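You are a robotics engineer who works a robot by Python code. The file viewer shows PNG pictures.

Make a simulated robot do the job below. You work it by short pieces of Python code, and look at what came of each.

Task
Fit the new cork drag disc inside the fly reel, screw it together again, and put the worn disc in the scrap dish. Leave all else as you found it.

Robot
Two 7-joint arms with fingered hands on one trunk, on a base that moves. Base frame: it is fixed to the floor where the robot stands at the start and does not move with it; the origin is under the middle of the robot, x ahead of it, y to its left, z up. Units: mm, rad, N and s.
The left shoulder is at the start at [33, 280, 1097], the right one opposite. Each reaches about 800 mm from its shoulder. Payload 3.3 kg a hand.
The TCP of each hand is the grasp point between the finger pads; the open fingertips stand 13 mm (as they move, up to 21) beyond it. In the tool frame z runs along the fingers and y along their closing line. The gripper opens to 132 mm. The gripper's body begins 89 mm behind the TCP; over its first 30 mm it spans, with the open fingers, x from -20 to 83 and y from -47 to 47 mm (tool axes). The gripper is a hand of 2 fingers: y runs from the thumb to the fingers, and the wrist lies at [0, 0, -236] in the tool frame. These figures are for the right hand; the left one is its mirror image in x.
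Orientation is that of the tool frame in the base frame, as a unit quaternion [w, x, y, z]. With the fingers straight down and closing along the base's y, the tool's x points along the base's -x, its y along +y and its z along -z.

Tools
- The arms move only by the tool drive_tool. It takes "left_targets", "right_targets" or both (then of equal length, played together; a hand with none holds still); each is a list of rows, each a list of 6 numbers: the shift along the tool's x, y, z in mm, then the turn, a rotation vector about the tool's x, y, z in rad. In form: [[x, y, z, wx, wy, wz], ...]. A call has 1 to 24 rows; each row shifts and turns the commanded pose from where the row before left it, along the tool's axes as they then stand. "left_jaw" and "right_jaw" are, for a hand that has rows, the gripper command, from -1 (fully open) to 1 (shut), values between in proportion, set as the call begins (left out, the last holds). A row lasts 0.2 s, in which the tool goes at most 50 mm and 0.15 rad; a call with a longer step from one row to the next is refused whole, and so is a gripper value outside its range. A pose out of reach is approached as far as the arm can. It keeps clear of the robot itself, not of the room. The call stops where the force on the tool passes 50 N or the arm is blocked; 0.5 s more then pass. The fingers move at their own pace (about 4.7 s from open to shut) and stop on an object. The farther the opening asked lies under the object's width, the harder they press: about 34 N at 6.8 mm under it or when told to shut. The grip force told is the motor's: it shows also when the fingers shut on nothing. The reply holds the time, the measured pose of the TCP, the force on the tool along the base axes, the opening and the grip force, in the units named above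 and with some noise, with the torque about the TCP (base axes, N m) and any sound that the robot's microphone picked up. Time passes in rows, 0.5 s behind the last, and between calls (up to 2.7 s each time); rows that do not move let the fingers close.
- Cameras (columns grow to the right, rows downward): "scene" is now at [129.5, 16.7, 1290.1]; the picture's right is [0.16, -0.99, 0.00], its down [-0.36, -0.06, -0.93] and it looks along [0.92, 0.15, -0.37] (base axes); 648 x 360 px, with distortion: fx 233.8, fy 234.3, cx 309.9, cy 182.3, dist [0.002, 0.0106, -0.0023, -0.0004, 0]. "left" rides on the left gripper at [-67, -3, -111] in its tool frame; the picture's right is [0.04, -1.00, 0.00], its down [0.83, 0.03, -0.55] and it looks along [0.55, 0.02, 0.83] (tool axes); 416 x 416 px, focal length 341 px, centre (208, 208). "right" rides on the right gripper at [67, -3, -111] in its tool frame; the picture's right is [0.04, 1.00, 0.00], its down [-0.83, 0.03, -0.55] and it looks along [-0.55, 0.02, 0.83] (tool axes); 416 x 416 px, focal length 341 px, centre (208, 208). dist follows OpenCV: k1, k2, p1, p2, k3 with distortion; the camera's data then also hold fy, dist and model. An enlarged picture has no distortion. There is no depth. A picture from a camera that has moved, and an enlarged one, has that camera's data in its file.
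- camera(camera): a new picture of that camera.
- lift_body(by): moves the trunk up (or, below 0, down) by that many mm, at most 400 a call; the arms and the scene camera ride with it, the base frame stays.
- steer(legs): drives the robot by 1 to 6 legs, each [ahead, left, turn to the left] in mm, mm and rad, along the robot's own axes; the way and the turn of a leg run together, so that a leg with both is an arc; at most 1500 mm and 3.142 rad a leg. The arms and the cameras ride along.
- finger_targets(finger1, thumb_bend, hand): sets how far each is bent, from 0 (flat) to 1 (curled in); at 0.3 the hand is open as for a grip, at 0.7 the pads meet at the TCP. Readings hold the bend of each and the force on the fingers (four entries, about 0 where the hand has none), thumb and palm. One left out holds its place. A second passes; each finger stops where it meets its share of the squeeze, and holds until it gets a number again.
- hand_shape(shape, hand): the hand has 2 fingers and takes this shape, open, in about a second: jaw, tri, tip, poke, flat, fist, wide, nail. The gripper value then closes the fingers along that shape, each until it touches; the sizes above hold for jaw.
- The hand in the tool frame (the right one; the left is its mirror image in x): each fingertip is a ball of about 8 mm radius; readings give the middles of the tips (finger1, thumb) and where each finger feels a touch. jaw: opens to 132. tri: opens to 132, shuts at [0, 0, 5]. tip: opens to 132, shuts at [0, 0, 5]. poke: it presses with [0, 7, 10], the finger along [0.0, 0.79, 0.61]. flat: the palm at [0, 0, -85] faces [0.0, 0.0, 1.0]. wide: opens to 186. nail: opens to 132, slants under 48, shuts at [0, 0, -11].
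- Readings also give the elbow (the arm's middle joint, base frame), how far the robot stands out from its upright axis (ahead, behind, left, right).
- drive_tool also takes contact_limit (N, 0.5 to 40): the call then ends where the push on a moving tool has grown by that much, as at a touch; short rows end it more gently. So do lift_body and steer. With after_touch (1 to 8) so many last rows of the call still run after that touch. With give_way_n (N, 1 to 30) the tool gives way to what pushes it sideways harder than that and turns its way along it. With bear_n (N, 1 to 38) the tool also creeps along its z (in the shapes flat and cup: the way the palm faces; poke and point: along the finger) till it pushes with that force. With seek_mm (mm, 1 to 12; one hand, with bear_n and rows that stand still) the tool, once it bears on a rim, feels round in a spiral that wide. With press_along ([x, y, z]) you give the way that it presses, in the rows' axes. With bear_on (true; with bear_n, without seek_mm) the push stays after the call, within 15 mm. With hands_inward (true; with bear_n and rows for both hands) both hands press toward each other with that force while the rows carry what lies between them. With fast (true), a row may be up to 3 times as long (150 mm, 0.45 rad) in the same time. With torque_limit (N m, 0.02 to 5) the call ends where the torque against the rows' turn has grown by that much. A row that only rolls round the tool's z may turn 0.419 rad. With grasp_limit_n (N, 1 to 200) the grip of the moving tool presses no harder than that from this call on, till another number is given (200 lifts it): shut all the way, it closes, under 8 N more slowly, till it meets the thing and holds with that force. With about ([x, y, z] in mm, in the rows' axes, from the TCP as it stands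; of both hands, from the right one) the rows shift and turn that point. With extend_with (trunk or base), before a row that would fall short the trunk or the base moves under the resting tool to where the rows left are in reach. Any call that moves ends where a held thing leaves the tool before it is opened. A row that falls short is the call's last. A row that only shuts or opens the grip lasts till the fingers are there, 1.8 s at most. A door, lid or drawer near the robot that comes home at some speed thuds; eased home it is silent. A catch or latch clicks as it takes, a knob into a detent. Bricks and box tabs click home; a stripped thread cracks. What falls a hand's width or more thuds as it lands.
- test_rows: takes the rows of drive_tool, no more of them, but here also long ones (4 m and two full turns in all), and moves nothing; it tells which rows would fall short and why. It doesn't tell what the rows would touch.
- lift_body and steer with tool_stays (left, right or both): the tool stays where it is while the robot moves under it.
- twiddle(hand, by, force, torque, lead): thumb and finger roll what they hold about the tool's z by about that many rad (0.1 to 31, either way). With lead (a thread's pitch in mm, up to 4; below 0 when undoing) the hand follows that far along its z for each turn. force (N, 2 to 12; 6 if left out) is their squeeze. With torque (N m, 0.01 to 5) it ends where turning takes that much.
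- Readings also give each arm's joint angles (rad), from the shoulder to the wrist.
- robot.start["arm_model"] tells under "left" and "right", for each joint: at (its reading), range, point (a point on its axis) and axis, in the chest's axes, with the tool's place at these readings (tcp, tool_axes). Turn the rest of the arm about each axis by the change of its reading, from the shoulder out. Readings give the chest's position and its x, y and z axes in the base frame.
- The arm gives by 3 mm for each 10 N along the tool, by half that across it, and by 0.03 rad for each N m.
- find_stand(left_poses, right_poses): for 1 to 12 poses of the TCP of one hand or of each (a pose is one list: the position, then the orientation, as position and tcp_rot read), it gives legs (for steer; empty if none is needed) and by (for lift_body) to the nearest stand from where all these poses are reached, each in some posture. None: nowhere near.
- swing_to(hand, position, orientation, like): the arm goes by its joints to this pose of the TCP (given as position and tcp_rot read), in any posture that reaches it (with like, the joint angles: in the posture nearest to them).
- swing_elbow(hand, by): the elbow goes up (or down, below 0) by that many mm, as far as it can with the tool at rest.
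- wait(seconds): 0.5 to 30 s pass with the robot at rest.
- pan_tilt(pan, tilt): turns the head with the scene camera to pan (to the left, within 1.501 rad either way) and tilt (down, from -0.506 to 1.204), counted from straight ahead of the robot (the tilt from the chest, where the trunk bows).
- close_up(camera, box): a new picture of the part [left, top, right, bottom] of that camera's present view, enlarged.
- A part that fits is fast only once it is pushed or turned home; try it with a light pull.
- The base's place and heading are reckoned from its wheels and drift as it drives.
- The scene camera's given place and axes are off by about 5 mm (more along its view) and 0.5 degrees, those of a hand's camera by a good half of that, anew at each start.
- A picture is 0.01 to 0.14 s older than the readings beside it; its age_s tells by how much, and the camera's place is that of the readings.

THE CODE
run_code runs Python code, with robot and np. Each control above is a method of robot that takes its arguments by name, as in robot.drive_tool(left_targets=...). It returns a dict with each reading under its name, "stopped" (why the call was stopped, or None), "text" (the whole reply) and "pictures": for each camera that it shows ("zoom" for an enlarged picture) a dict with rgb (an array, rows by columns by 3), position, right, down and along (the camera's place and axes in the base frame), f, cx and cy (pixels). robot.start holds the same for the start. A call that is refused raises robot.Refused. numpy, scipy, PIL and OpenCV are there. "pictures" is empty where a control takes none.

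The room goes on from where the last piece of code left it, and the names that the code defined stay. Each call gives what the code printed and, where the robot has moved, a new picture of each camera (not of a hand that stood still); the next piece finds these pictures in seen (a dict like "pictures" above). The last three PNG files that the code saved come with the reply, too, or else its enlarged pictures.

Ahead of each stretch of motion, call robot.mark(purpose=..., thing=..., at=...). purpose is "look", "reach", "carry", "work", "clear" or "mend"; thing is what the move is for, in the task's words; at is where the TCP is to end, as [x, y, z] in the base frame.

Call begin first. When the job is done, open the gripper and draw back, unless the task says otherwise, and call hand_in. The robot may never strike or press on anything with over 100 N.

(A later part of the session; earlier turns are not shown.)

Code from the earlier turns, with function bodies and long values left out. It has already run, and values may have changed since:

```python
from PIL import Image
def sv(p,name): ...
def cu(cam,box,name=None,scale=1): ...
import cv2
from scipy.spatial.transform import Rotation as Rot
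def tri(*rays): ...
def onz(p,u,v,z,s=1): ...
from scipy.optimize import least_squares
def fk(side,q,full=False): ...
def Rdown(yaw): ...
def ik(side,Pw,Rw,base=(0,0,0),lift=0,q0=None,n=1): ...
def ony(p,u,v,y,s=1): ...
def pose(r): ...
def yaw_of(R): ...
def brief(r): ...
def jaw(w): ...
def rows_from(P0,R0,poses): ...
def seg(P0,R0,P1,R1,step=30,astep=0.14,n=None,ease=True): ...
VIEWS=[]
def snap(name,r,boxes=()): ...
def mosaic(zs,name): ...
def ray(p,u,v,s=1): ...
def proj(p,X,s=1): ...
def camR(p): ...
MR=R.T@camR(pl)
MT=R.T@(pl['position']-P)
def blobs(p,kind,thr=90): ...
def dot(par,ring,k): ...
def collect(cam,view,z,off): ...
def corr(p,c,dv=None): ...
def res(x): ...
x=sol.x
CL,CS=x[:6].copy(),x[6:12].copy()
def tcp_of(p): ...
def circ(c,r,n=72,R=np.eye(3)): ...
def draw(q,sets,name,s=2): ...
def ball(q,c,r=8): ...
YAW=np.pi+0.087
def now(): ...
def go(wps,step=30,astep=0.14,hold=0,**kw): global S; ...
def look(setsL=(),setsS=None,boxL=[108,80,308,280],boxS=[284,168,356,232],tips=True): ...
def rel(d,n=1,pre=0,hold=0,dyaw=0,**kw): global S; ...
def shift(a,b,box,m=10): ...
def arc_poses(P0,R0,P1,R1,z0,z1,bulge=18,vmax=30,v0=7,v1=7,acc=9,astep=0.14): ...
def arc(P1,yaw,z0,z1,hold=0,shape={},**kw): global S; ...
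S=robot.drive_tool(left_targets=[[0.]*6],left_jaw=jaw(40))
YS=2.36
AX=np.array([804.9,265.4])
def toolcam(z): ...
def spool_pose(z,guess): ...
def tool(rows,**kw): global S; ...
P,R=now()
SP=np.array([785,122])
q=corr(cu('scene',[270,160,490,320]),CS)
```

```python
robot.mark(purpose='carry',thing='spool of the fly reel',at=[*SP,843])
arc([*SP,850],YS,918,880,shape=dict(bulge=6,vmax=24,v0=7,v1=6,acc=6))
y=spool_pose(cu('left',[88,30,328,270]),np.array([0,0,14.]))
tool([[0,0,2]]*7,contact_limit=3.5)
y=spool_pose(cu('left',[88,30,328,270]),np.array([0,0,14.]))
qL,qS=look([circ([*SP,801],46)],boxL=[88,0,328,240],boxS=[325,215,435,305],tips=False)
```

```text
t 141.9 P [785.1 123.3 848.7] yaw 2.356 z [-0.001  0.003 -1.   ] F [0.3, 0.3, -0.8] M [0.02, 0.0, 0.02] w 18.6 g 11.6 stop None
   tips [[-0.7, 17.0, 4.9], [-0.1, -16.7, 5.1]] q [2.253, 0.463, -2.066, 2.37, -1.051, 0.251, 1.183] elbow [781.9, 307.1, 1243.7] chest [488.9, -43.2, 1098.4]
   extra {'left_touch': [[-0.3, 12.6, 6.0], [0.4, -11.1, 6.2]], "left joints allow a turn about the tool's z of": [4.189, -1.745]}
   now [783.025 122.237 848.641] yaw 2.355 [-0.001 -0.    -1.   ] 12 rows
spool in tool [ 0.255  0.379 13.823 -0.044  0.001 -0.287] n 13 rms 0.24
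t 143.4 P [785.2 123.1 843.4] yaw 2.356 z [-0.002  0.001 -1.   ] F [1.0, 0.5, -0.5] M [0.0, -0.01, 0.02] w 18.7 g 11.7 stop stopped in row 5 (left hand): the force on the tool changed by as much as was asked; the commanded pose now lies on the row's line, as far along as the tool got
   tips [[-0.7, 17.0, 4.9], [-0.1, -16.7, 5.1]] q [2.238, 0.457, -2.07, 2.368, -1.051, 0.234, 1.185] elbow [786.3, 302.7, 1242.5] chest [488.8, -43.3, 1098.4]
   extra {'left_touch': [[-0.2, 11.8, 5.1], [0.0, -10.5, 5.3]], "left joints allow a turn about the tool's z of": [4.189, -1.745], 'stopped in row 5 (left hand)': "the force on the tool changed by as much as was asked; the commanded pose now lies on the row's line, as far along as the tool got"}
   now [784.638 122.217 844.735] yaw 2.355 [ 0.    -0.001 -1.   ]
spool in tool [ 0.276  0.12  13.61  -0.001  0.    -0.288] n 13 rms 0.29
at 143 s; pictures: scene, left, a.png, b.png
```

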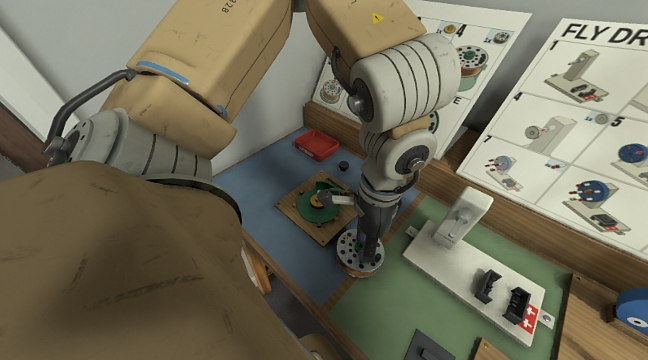

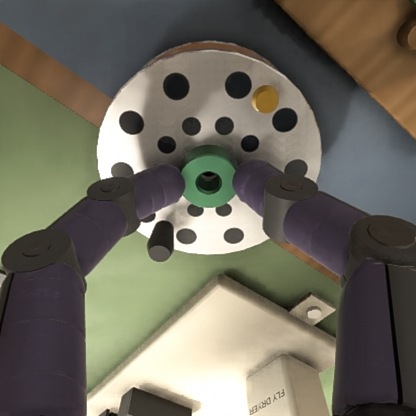

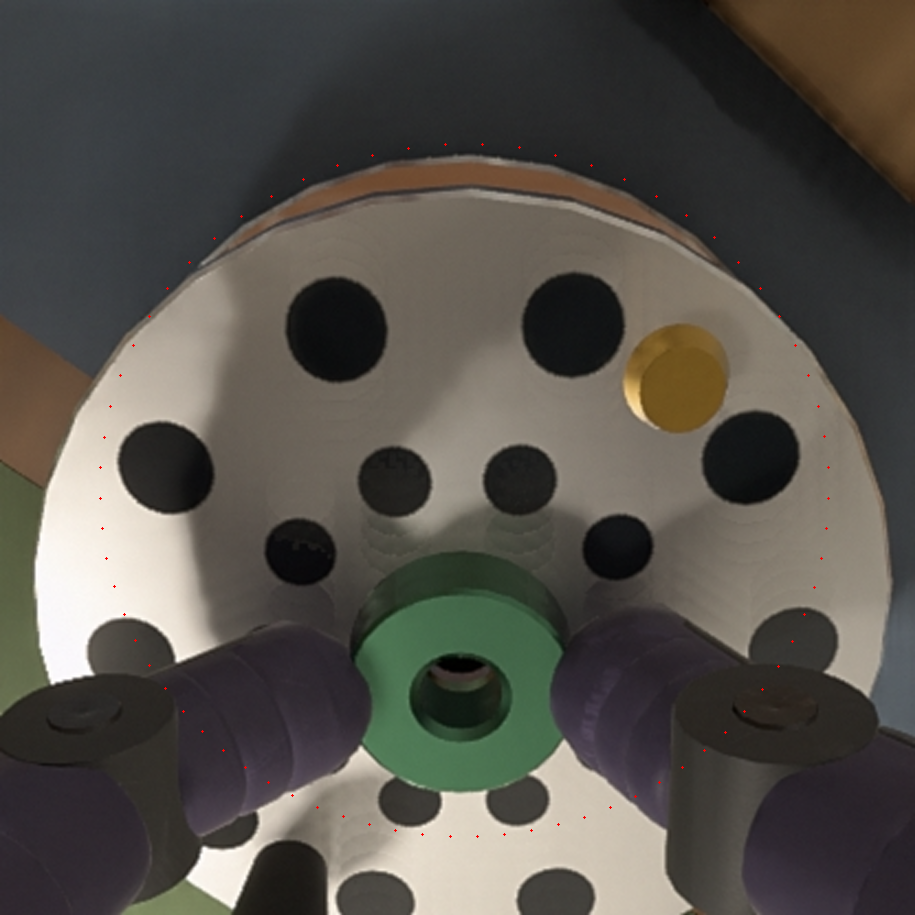

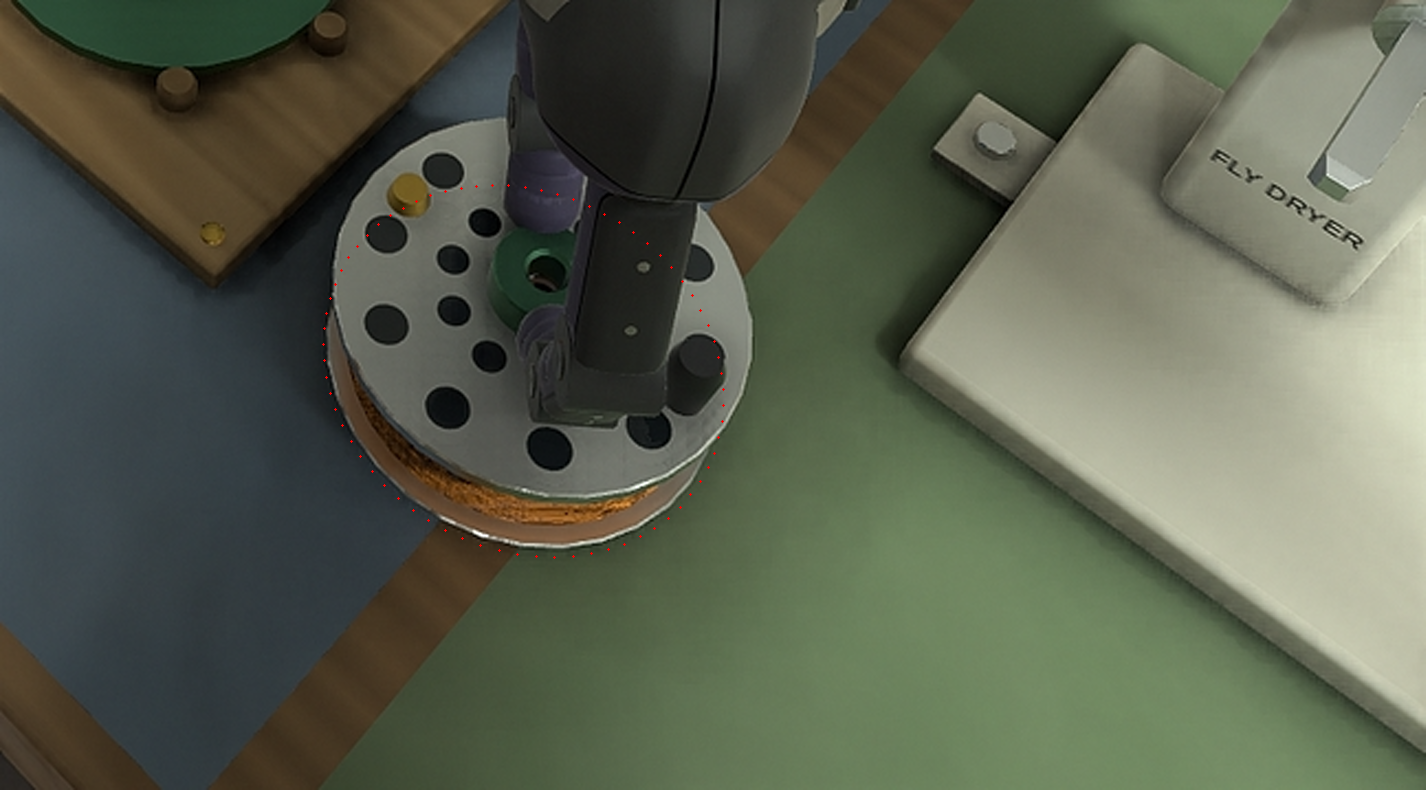

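```python
SPOOL_DOWN=now()
robot.mark(purpose='clear',thing='spool of the fly reel',at=[*SP,844])
tool([[0,0,0]],left_jaw=jaw(35))
y=spool_pose(cu('left',[88,30,328,270]),np.array([0,0,14.]))
robot.mark(purpose='reach',thing='brass pressure plate of the fly reel',at=[*AX,842])
arc([*AX,860],YAW,872,888,shape=dict(bulge=16,v0=10))
qL,qS=look([circ([*AX,813],50),circ([*AX,866],2.2,12),circ([*AX,826],21),circ([*AX,829],18),circ([*AX,839],9)],boxL=[128,70,288,230],boxS=[296,184,344,224],tips=False)
```

```text
t 144.5 P [785.7 122.9 843.2] yaw 2.356 z [-0.002  0.001 -1.   ] F [-0.5, -0.8, 0.5] M [-0.03, 0.02, 0.0] w 38.2 g 0.1 stop None
   tips [[0.5, 29.4, 5.0], [-0.3, -25.7, 4.6]] q [2.236, 0.457, -2.07, 2.365, -1.051, 0.234, 1.182] elbow [787.8, 305.0, 1240.3] chest [488.7, -43.3, 1098.4]
   extra {'left_mean force': [0.05, 0.13, 0.66], 'left_touch': [[2.5, 29.0, 15.4], None], 'right_mean force': [-0.1, 0.16, -0.1], "left joints allow a turn about the tool's z of": [4.189, -1.745]}
   now [784.452 121.598 845.205] yaw 2.356 [ 0. -0. -1.]
spool in tool [-0.15   0.367 13.138 -0.003 -0.002 -0.289] n 21 rms 0.19
t 147.4 P [805.6 266.9 859.8] yaw 3.226 z [-0.     0.006 -1.   ] F [0.2, 0.2, 0.6] M [-0.01, 0.01, -0.01] w 35.2 g 0.1 stop None
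   tips [[-0.3, 26.3, 5.6], [-0.3, -25.7, 4.6]] q [2.426, 0.984, -2.271, 2.37, -1.279, 0.278, 1.499] elbow [711.3, 438.9, 1213.8] chest [489.0, -42.7, 1098.6]
   extra {"left joints allow a turn about the tool's z of": [4.363, -1.396]}
   now [805.242 267.36  859.351] yaw 3.228 [ 0.002  0.005 -1.   ] 12 rows
at 147 s; pictures: scene, left, a.png, b.png
```

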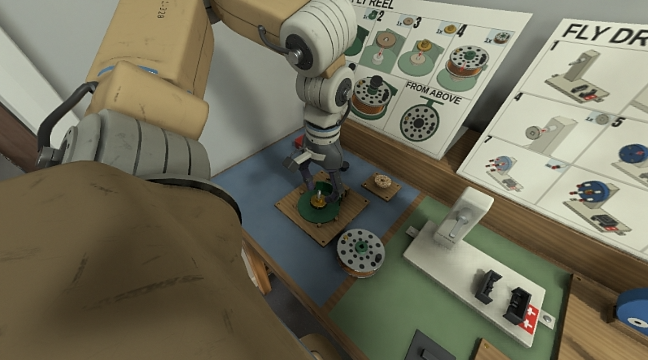

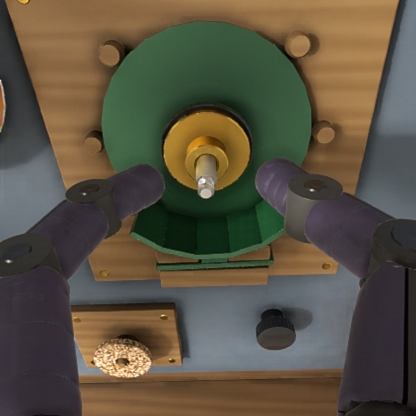

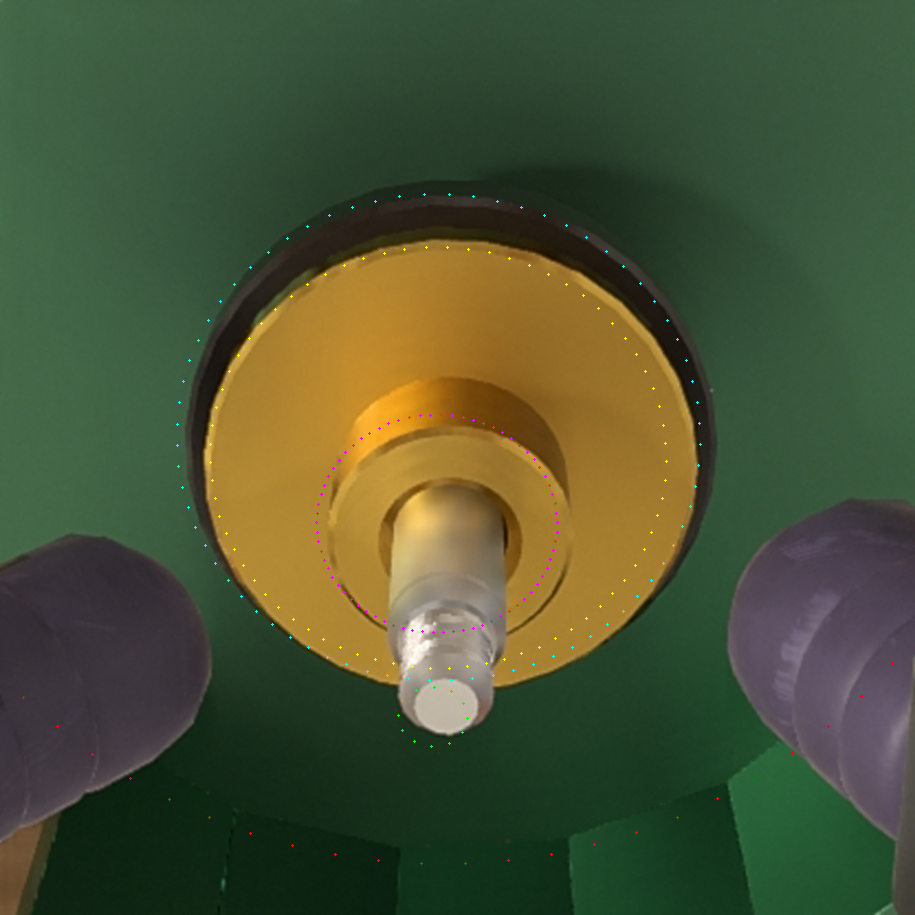

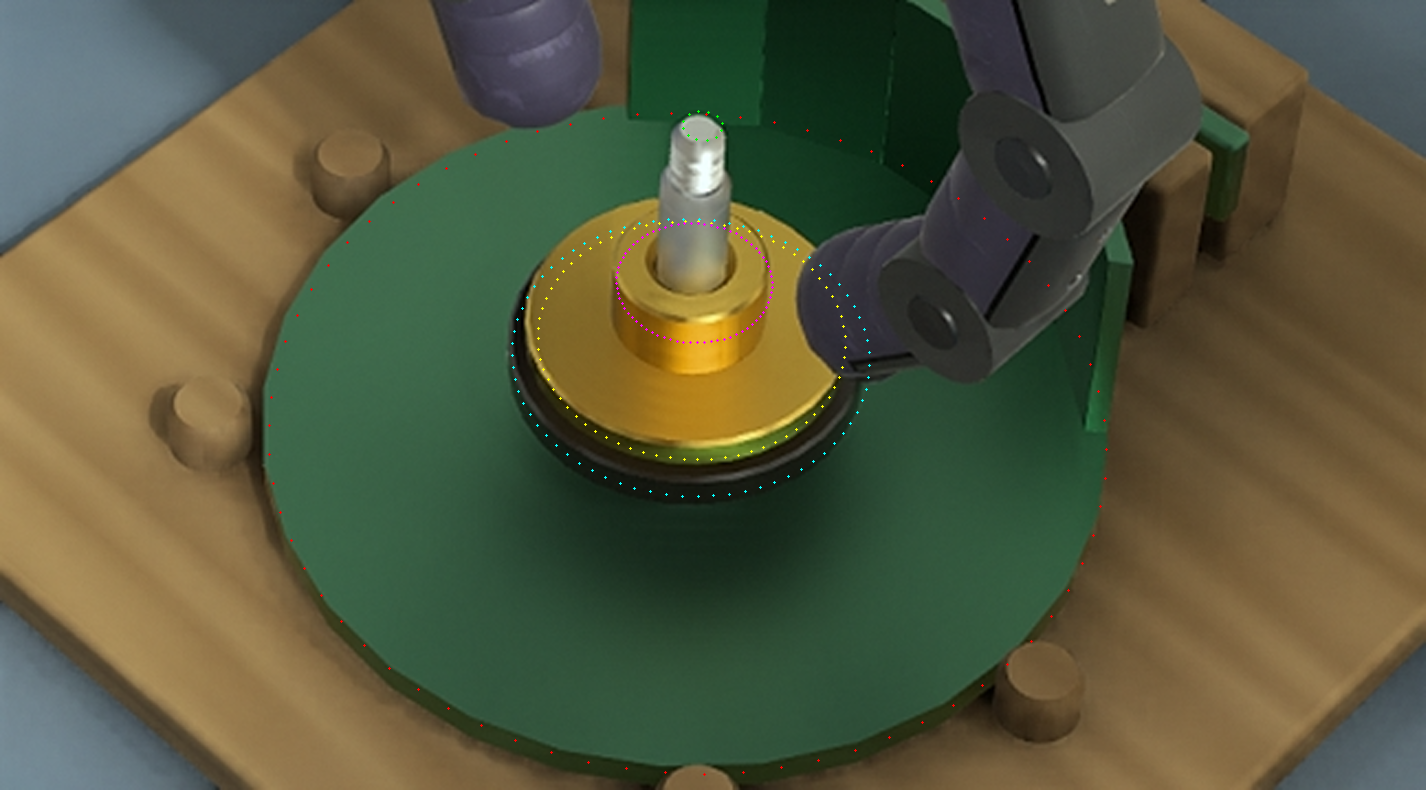

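```python
SCR=np.c_[x[18:34].reshape(8,2),np.full(8,x[34])]
def screw_obs(cam,c):
    full=robot.camera(camera=cam)['pictures'][cam]; qf=corr(full,c); H,W=full['rgb'].shape[:2]; obs=[]
    for X,(u,v) in zip(SCR,proj(qf,SCR)):
        if not(6<u<W-6 and 6<v<H-6): continue
        hw,hh=(35,35) if cam=='left' else (54,30)
        l=int(np.clip(u-hw,0,W-2*hw)); t=int(np.clip(v-hh,0,H-2*hh))
        z=cu(cam,[l,t,l+2*hw,t+2*hh]); q=corr(z,c); e=proj(q,X)[0]
        im=cv2.GaussianBlur(np.asarray(z['rgb']).astype(np.float32),(0,0),1.0)
        m=((im[...,1]-im[...,2])/(im[...,0]+1)>0.385)&(im[...,0]>im[...,1])&(im[...,0]>45)
        ref=proj(q,circ(X,3.0)); A0=cv2.contourArea(ref.astype(np.float32)); rad=np.sqrt(A0/np.pi)
        yy,xx=np.mgrid[:m.shape[0],:m.shape[1]]; m&=np.hypot(xx-e[0],yy-e[1])<2.2*rad
        m=cv2.morphologyEx(m.astype(np.uint8),cv2.MORPH_OPEN,np.ones((2,2),np.uint8))
        pts=cv2.findNonZero(m)
        if pts is None or len(pts)<20: continue
        h=cv2.convexHull(pts); M=cv2.moments(h)
        if not 0.7<M['m00']/A0<1.35: continue
        obs.append((q,X,np.array([M['m10'],M['m01']])/M['m00']-0.5))
    return obs
def lock(cam):
    c=CL if cam=='left' else CS; obs=screw_obs(cam,c)
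    def f(d):
        out=[]
        for q,X,uv in obs:
            k=q['f']/np.linalg.norm(X-q['position'])
            out+=list((proj(corr(q,np.zeros(6),d),X)[0]-uv)/k/0.12)
        return np.r_[out,d[:3]/1.0,d[3:]/0.003]
    s=least_squares(f,np.zeros(6),loss='soft_l1',f_scale=2,x_scale=[1,1,1,.003,.003,.003])
    print('lock',cam,len(obs),s.x,'res mm %.2f'%(0.12*np.abs(s.fun[:-6]).max() if obs else 0)); return s.x
def true_tcp(q):
    Rc=camR(q)@Rot.from_rotvec(CL[3:]).as_matrix().T; R=Rc@MR.T
    return q['position']-Rc@CL[:3]-R@MT,R
dL=lock('left'); dS=lock('scene')
a=corr(qL,np.zeros(6),dL); b=corr(qS,np.zeros(6),dS); print('tcp',true_tcp(a)[0])
print('tip',tri(ray(a,446,706,2.2),ray(b,699,129,2.2)))
def extfit(items,g,s=2.2):
    def f(y):
        out=[]
        for q,e in items:
            uv=proj(q,circ(y[:3],y[3],360),s); ex=dict(l=uv[:,0].min(),r=uv[:,0].max(),t=uv[:,1].min(),b=uv[:,1].max())
            out+=[ex[k]-v for k,v in e.items()]
        return np.r_[out,(y-g)*0.05]
    r=least_squares(f,np.array(g,float)); return r.x,r.fun[:-4].round(1)
print('boss top',extfit([(a,dict(l=329,r=571,t=428)),(b,dict(l=614,r=770,b=321))],[*AX,842,9]))
print('boss base',extfit([(a,dict(t=377)),(b,dict(l=612,r=766,b=375))],[*AX,832,9]))
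print('flange top',extfit([(a,dict(l=204,r=699,t=239,b=689)),(b,dict(l=526,b=448))],[*AX,832,19]))
print('flange low',extfit([(a,dict(t=228)),(b,dict(l=525,b=464))],[*AX,829,19]))
print('cork top',extfit([(a,dict(l=187,r=716,t=197)),(b,dict(l=508,r=865,b=483))],[*AX,828,21]))
print('cork low',extfit([(a,dict(t=180)),(b,dict(l=508,r=863,b=503))],[*AX,824,21]))
print('base',extfit([(b,dict(l=263,r=1106,b=766,t=99))],[*AX,814,50]))
Image.fromarray(np.asarray(seen['left']['rgb']).astype(np.uint8)).resize((100,100)).save('a.png')
```

```text
lock left 5 [ 0.331 -0.262  0.253 -0.001  0.    -0.001] res mm 0.11
lock scene 7 [ 0.172 -0.238  0.721  0.001  0.001  0.   ] res mm 0.20
tcp [805.539 266.895 859.578]
tip (array([804.574, 265.763, 865.932]), [0.009869045348600008, 0.00986904534867329])
boss top (array([804.574, 265.891, 842.922,   8.895]), array([-0.7,  0.6,  0.9,  0.2, -1.3,  1. ]))
boss base (array([804.564, 265.849, 833.522,   8.976]), array([ 0., -0., -0.,  0.]))
flange top (array([804.362, 265.929, 832.691,  18.982]), array([ 1.6, -2.1, -0.7,  1.9, -1.6,  0.6]))
flange low (array([804.649, 266.115, 829.443,  18.984]), array([0., 0., 0.]))
cork top (array([804.489, 265.941, 828.721,  20.897]), array([-0. ,  0.2, -0.3,  0.6, -0.1, -0.2]))
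cork low (array([804.303, 265.793, 825.277,  20.908]), array([ 0., -0., -0.,  0.]))
base (array([805.035, 266.362, 814.673,  50.42 ]), array([-0.9,  0.9, -1. ,  1.2]))
at 147 s; pictures: a.png
```

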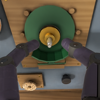

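```python
AX=np.array([804.55,265.85])
def where():
    d=lock('left'); q=corr(corr(robot.camera(camera='left')['pictures']['left'],CL),np.zeros(6),d); P,R=true_tcp(q); print('   true',P,R[:,2]); return P,R,d
def look(setsL=(),setsS=None,boxL=[128,90,288,250],boxS=[296,184,344,224]):
    P,R,d=where(); ds=lock('scene')
    q=corr(corr(cu('left',boxL),CL),np.zeros(6),d); draw(q,list(setsL),'a.png',2.2)
    q2=corr(corr(cu('scene',boxS),CS),np.zeros(6),ds); draw(q2,list(setsL if setsS is None else setsS),'b.png',2.2)
    return q,q2
P=true_tcp(a)[0]
rel(np.r_[AX,847.2]-P,n=3,left_jaw=jaw(27),contact_limit=3)
a,b=look([circ([*AX,843],9),circ([*AX,833],19)])
```

```text
t 148.3 P [806.4 265.7 847. ] yaw 3.226 z [-0.002  0.006 -1.   ] F [-0.6, -1.1, 0.4] M [-0.02, -0.01, 0.03] w 29.8 g 0.1 stop None
   tips [[-0.3, 22.3, 4.9], [-0.1, -22.4, 4.2]] q [2.386, 0.983, -2.278, 2.374, -1.262, 0.236, 1.504] elbow [713.9, 439.5, 1207.8] chest [489.1, -42.7, 1098.6]
   extra {"left joints allow a turn about the tool's z of": [4.363, -1.396]}
   now [805.534 264.628 848.025] yaw 3.228 [ 0.     0.005 -1.   ]
lock left 4 [-0.865  0.989  0.364 -0.     0.001  0.   ] res mm 0.13
   true [804.558 265.585 848.323] [-0.001  0.005 -1.   ]
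lock scene 7 [ 0.424 -0.094  1.059  0.     0.002 -0.   ] res mm 0.22
at 148 s; pictures: scene, left, a.png, b.png
```

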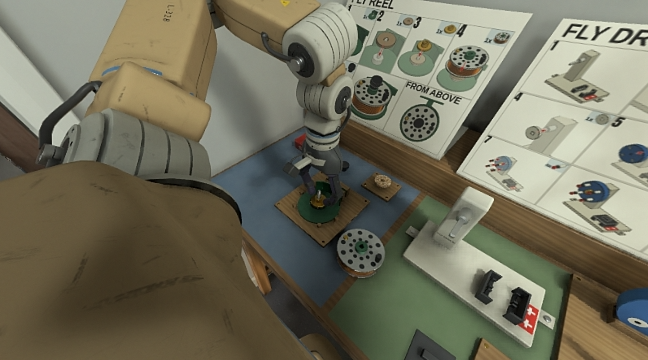

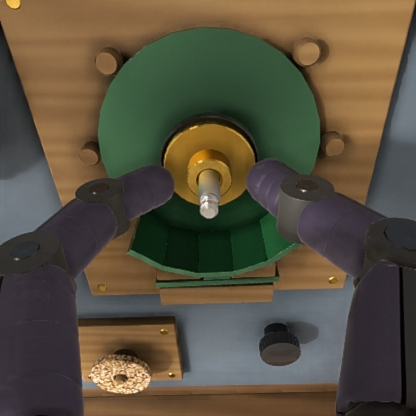

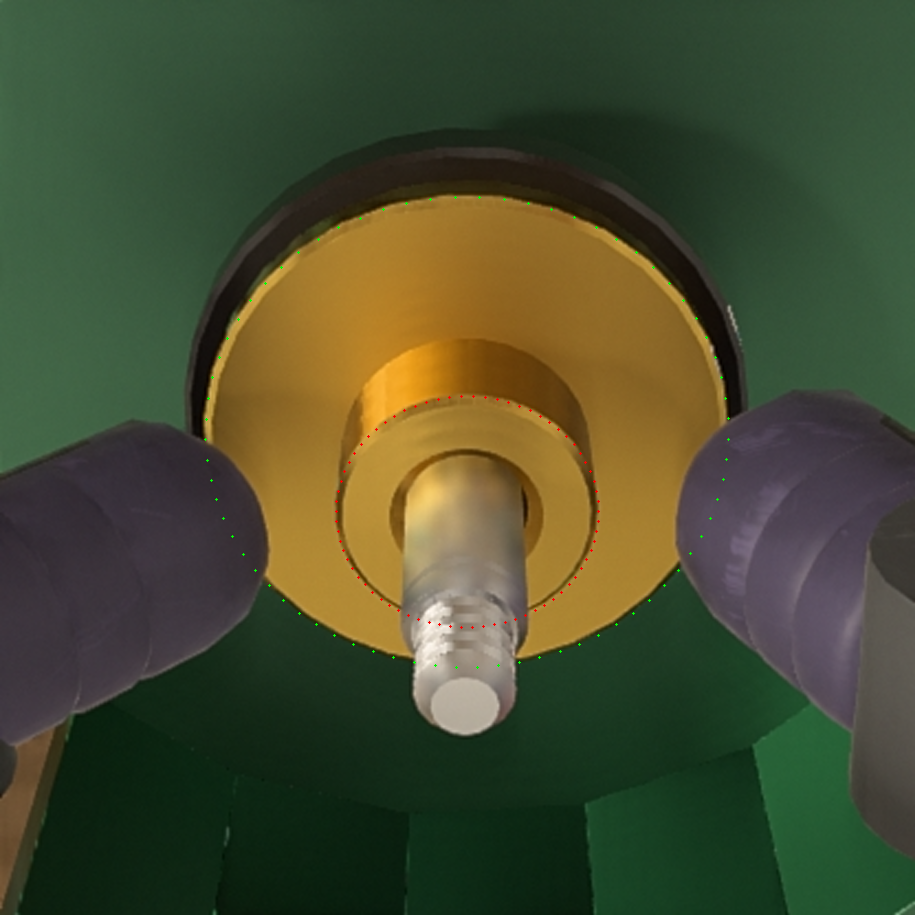

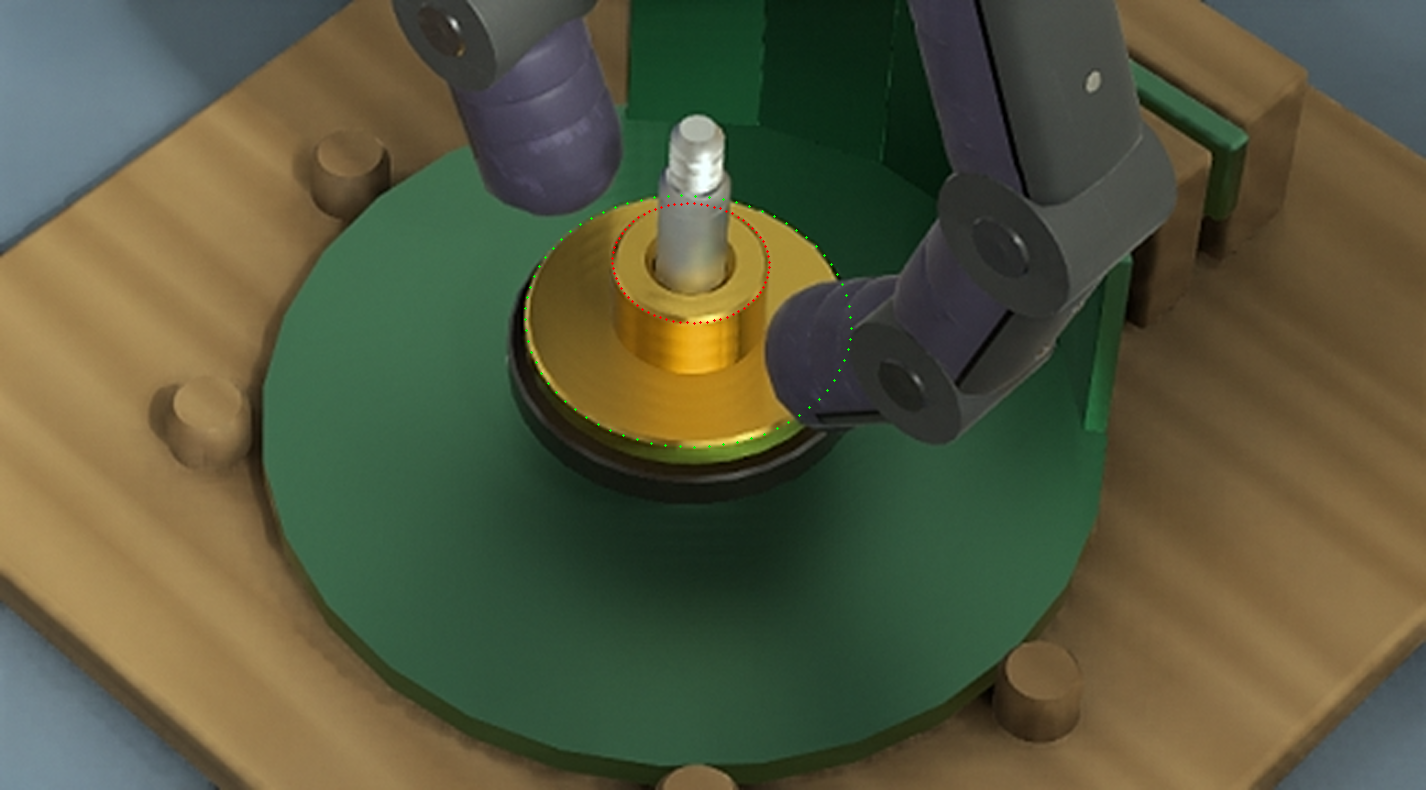

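```python
tool([[0,0,1.8]],left_jaw=jaw(23),grasp_limit_n=8)
tool([[0,0,0]]*2,left_jaw=1,grasp_limit_n=8)
P,R,_=where(); BRASS_SEAT=P.copy(); BRASS_PIC=cu('left',[128,90,288,250])
BP=np.array([880,152])
if 11<S['left_grip_width']<19:
    robot.mark(purpose='carry',thing='brass pressure plate of the fly reel',at=[*BP,820])
    rel(np.r_[AX,893]-P,n=10,contact_limit=5)
a,b=look([circ([*AX,866],2,12),circ([*AX,829],21)],boxS=[292,170,352,222])
```

```text
t 149.0 P [804.3 266.  845.7] yaw 3.226 z [-0.002  0.006 -1.   ] F [-0.6, 0.4, 0.0] M [0.01, 0.03, 0.01] w 24.8 g 0.2 stop None
   tips [[0.3, 17.4, 3.7], [-0.3, -18.7, 3.4]] q [2.381, 0.984, -2.278, 2.377, -1.26, 0.229, 1.506] elbow [716.4, 440.7, 1205.8] chest [489.1, -42.7, 1098.6]
   extra {"left joints allow a turn about the tool's z of": [4.363, -1.396]}
   now [804.285 265.383 845.814] yaw 3.230 [ 0.002  0.004 -1.   ]
t 150.2 P [804.4 265.9 845.8] yaw 3.226 z [-0.     0.006 -1.   ] F [-0.5, -0.4, -0.1] M [0.0, 0.03, 0.02] w 16.7 g 7.8 stop None
   tips [[0.2, 14.0, 4.0], [-0.1, -14.7, 4.1]] q [2.381, 0.984, -2.278, 2.375, -1.26, 0.229, 1.506] elbow [716.4, 440.7, 1205.8] chest [489.1, -42.7, 1098.7]
   extra {'left_mean force': [0.23, -0.08, 0.16], 'left_touch': [[0.9, 8.9, 5.5], [-0.2, -9.6, 4.9]], 'right_mean force': [-0.08, -0.01, 0.11], "left joints allow a turn about the tool's z of": [4.363, -1.396]}
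   now [804.395 265.274 845.92 ] yaw 3.229 [ 0.002  0.004 -1.   ]
lock left 4 [-0.391  0.568  1.043 -0.001  0.001 -0.001] res mm 0.14
   true [803.89  265.66  846.892] [ 0.001  0.003 -1.   ]
t 152.2 P [805.  266.  881.5] yaw 3.226 z [-0.     0.004 -1.   ] F [0.0, -0.5, 0.4] M [-0.01, -0.02, 0.02] w 2.1 g 0.0 stop stopped in row 9 (left hand): the held thing left the tool; the commanded pose is now the measured one
   tips [[-1.0, 6.7, 4.8], [-0.4, -10.3, 4.4]] q [2.485, 0.986, -2.224, 2.372, -1.326, 0.365, 1.501] elbow [702.9, 442.3, 1221.2] chest [488.9, -42.7, 1098.7]
   extra {"left joints allow a turn about the tool's z of": [4.363, -1.396], 'stopped in row 9 (left hand)': 'the held thing left the tool; the commanded pose is now the measured one'}
   now [804.999 264.875 883.143] yaw 3.229 [ 0.004  0.004 -1.   ]
lock left 2 [-0.137  0.077 -0.208  0.     0.001  0.   ] res mm 0.00
   true [804.782 264.975 882.89 ] [ 0.003  0.004 -1.   ]
lock scene 7 [ 0.242 -0.334  0.713  0.001  0.001  0.   ] res mm 0.15
at 152 s; pictures: scene, left, a.png, b.png
```

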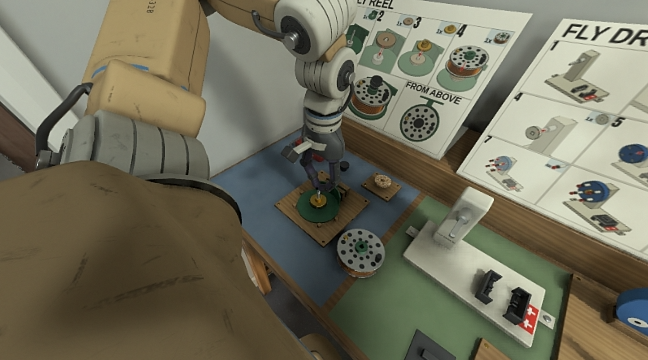

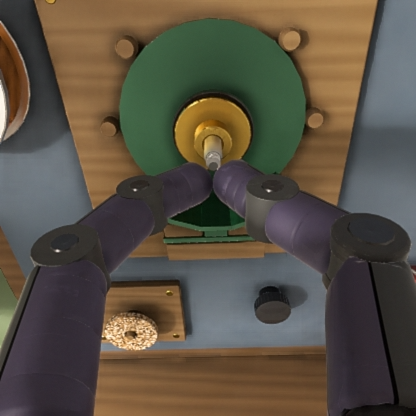

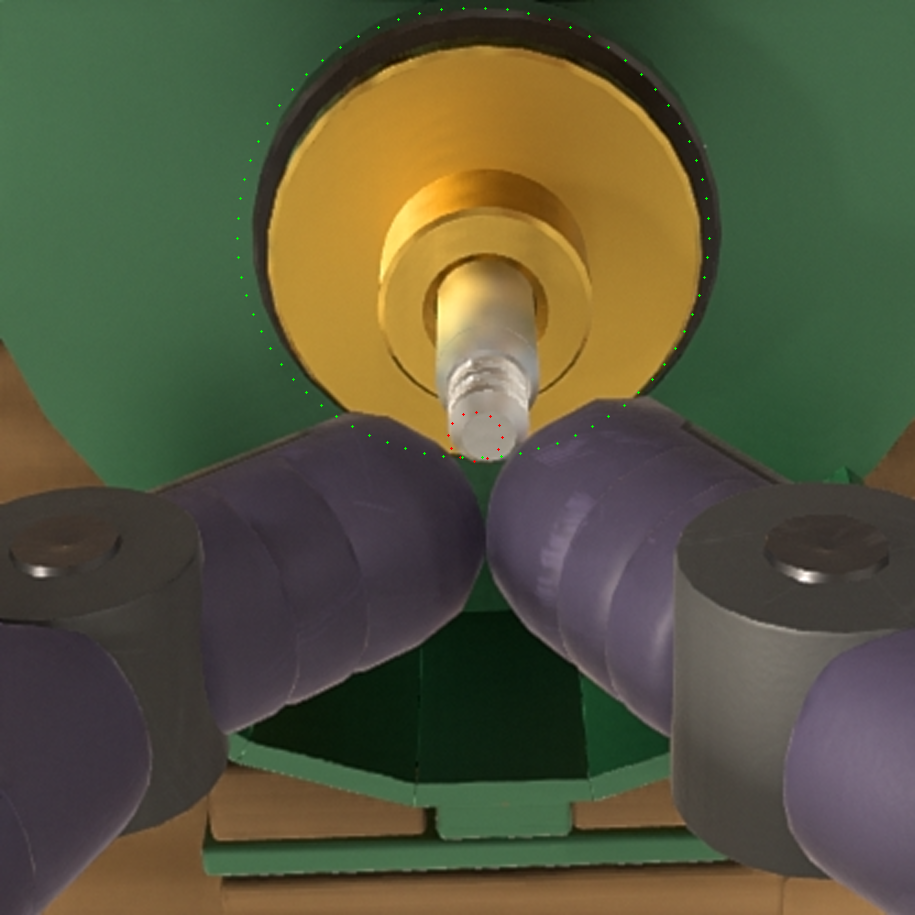

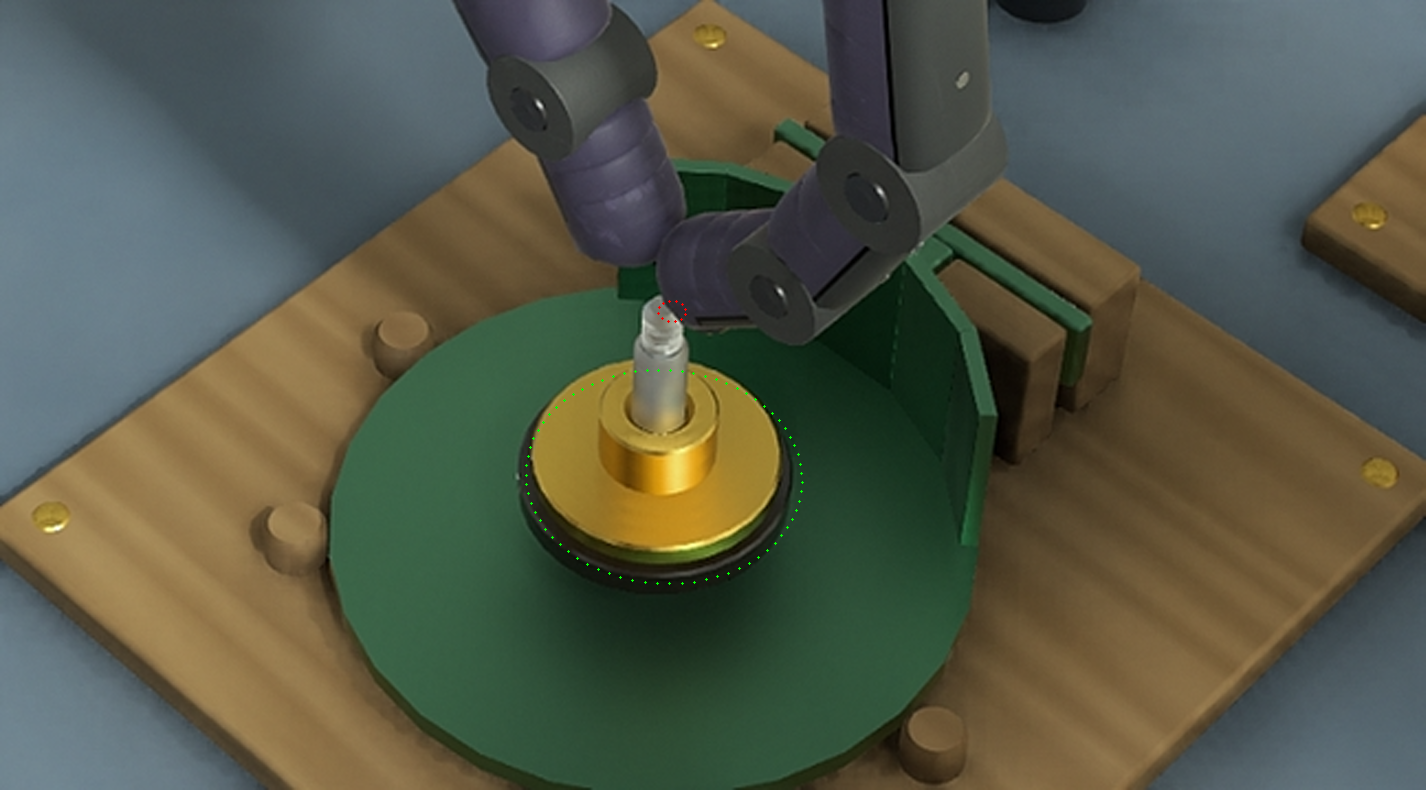

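```python
ims=[]
for vi,tips in ((0,[[0,74.2,5],[0,-74.8,5]]),(1,[[0,48.3,5.5],[0,-48.9,5.5]])):
    for k in (0,1):
        q=toolcam(VIEWS[vi][3][k]); c=np.array(tips[k],float); draw(q,[ball(q,c)],'t.png',4)
        u,v=proj(q,c,4)[0]; im=Image.open('t.png').crop((int(u-220),int(v-220),int(u+220),int(v+220))); ims.append(np.asarray(im))
Image.fromarray(np.vstack([np.hstack(ims[:2]),np.hstack(ims[2:])])).save('a.png')
import os; os.remove('t.png')
q=toolcam(BRASS_PIC); draw(q,[ball(q,np.array([0,14.0,4])),ball(q,np.array([0,-14.7,4]))],'b.png',2.2)
ds=lock('scene'); q=corr(corr(cu('scene',[288,178,352,232]),CS),np.zeros(6),ds)
print(tri(ray(a,488,434,2.2),ray(b,663,308,2.2)))
draw(q,[circ([803.9,267,815],50.3),circ([803.9,267,810.5],50.3)],'c.png',2.2)
```

```text
Traceback (most recent call last):
  File "code37", line 7, in <module>
    Image.fromarray(np.vstack([np.hstack(ims[:2]),np.hstack(ims[2:])])).save('a.png')
                    ~~~~~~~~~^^^^^^^^^^^^^^^^^^^^^^^^^^^^^^^^^^^^^^^^^
ValueError: all the input array dimensions except for the concatenation axis must match exactly, but along dimension 1, the array at index 0 has size 879 and the array at index 1 has size 880
at 152 s; pictures: t.png
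```

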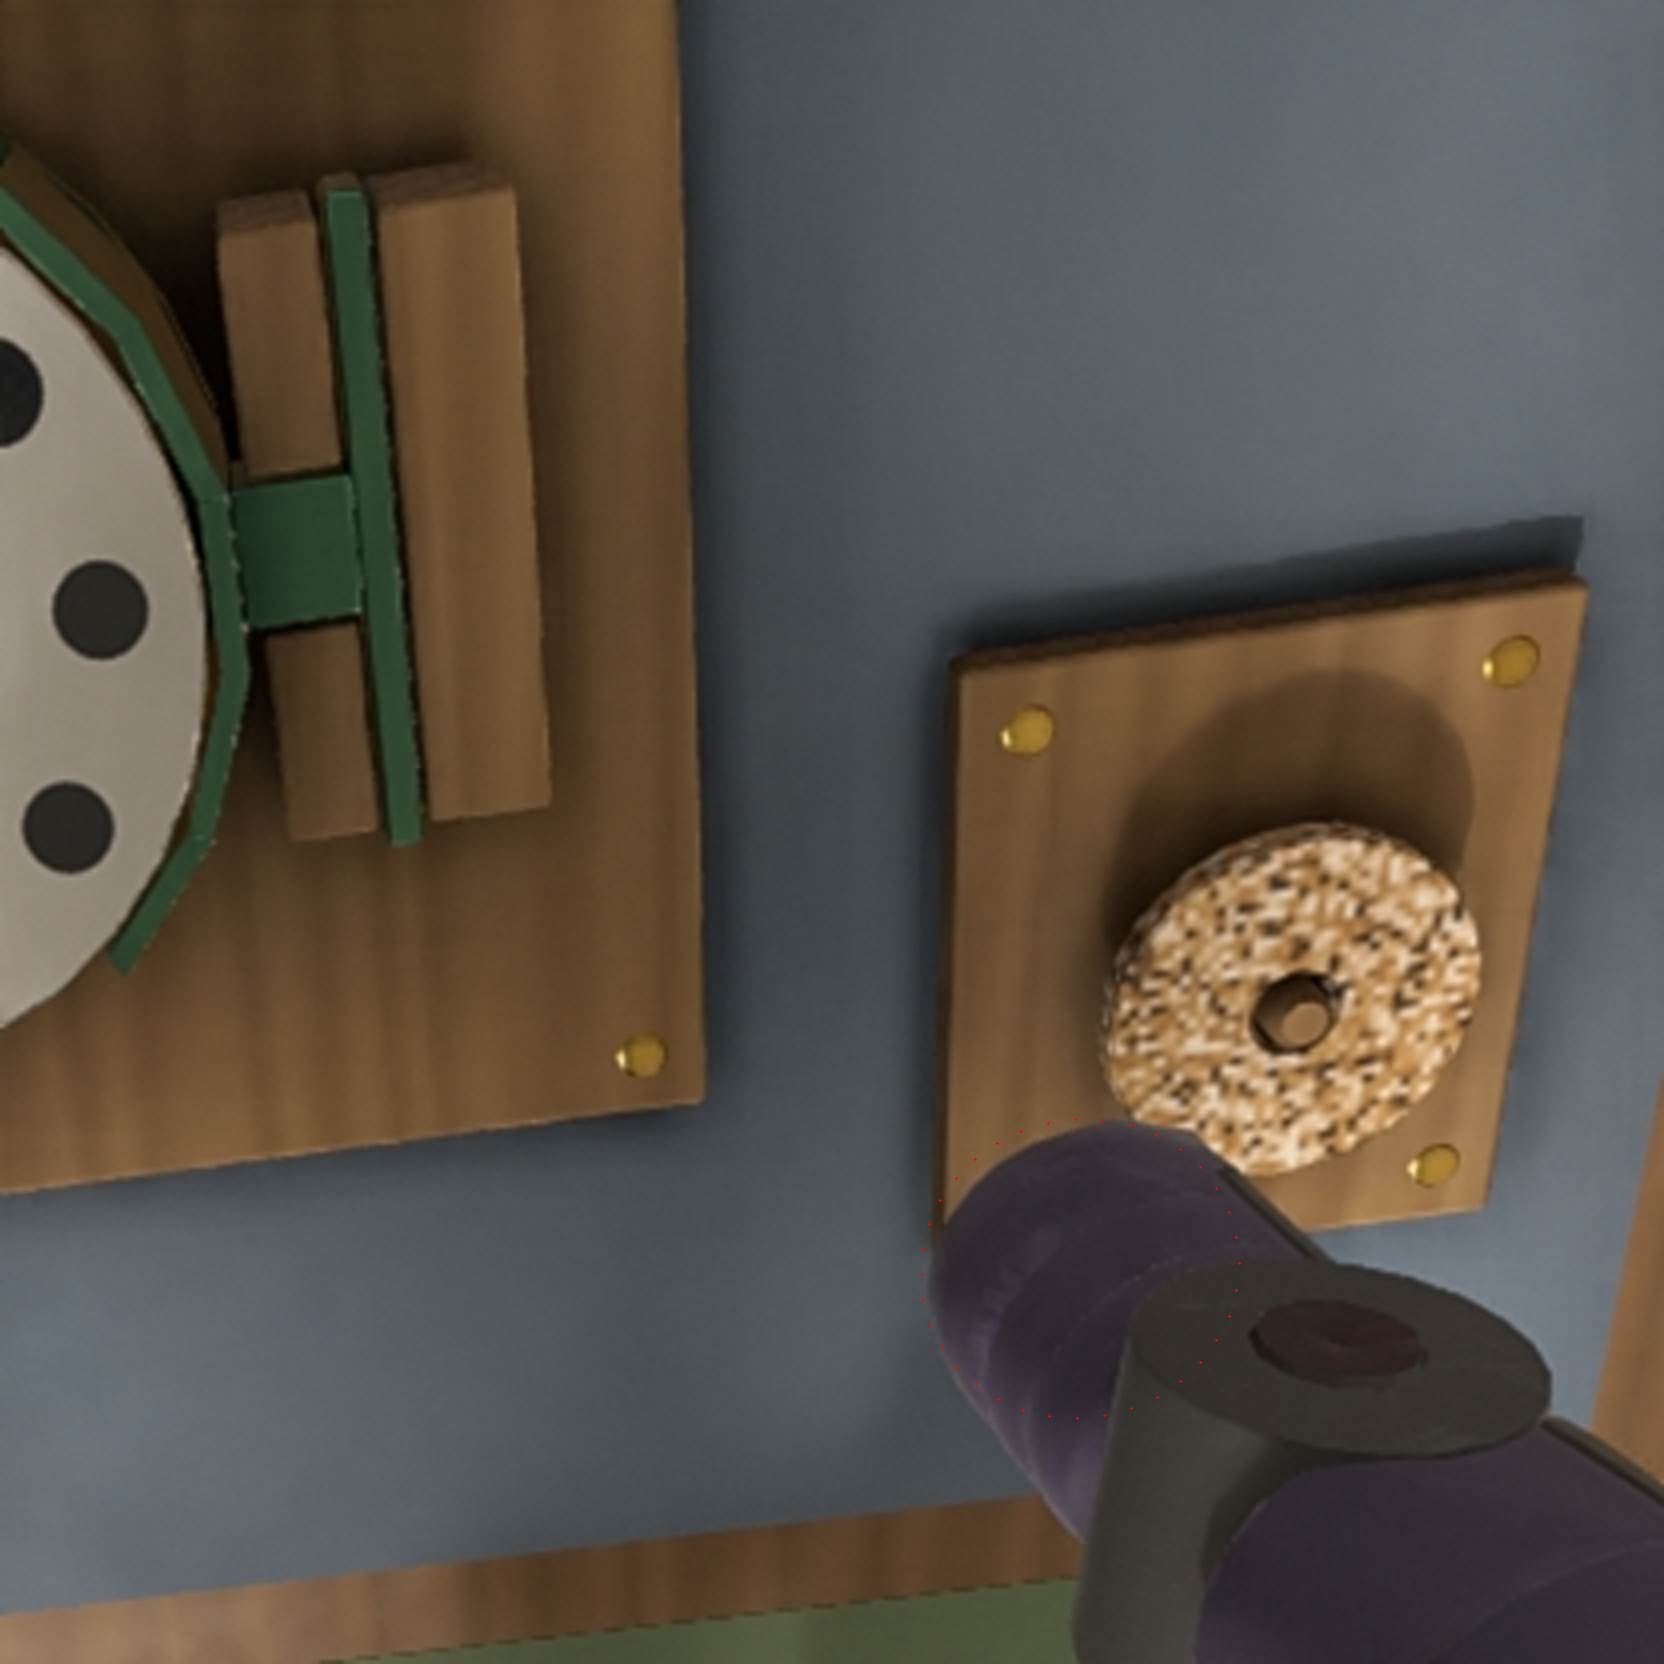

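```python
ims=[i[:438,:438] for i in ims]
Image.fromarray(np.vstack([np.hstack(ims[:2]),np.hstack(ims[2:])])).save('a.png')
q=toolcam(BRASS_PIC); draw(q,[ball(q,np.array([0,14.0,4])),ball(q,np.array([0,-14.7,4]))],'b.png',2.2)
ds=lock('scene'); q=corr(corr(cu('scene',[288,178,352,232]),CS),np.zeros(6),ds)
print(tri(ray(a,488,434,2.2),ray(b,663,308,2.2)))
draw(q,[circ([803.9,267,815],50.3),circ([803.9,267,810.5],50.3)],'c.png',2.2)
```

```text
lock scene 7 [ 0.266 -0.23   0.77   0.001  0.001 -0.   ] res mm 0.18
(array([803.871, 266.802, 866.48 ]), [0.1852628466484916, 0.18526284664864362])
at 152 s; pictures: a.png, b.png, c.png
```

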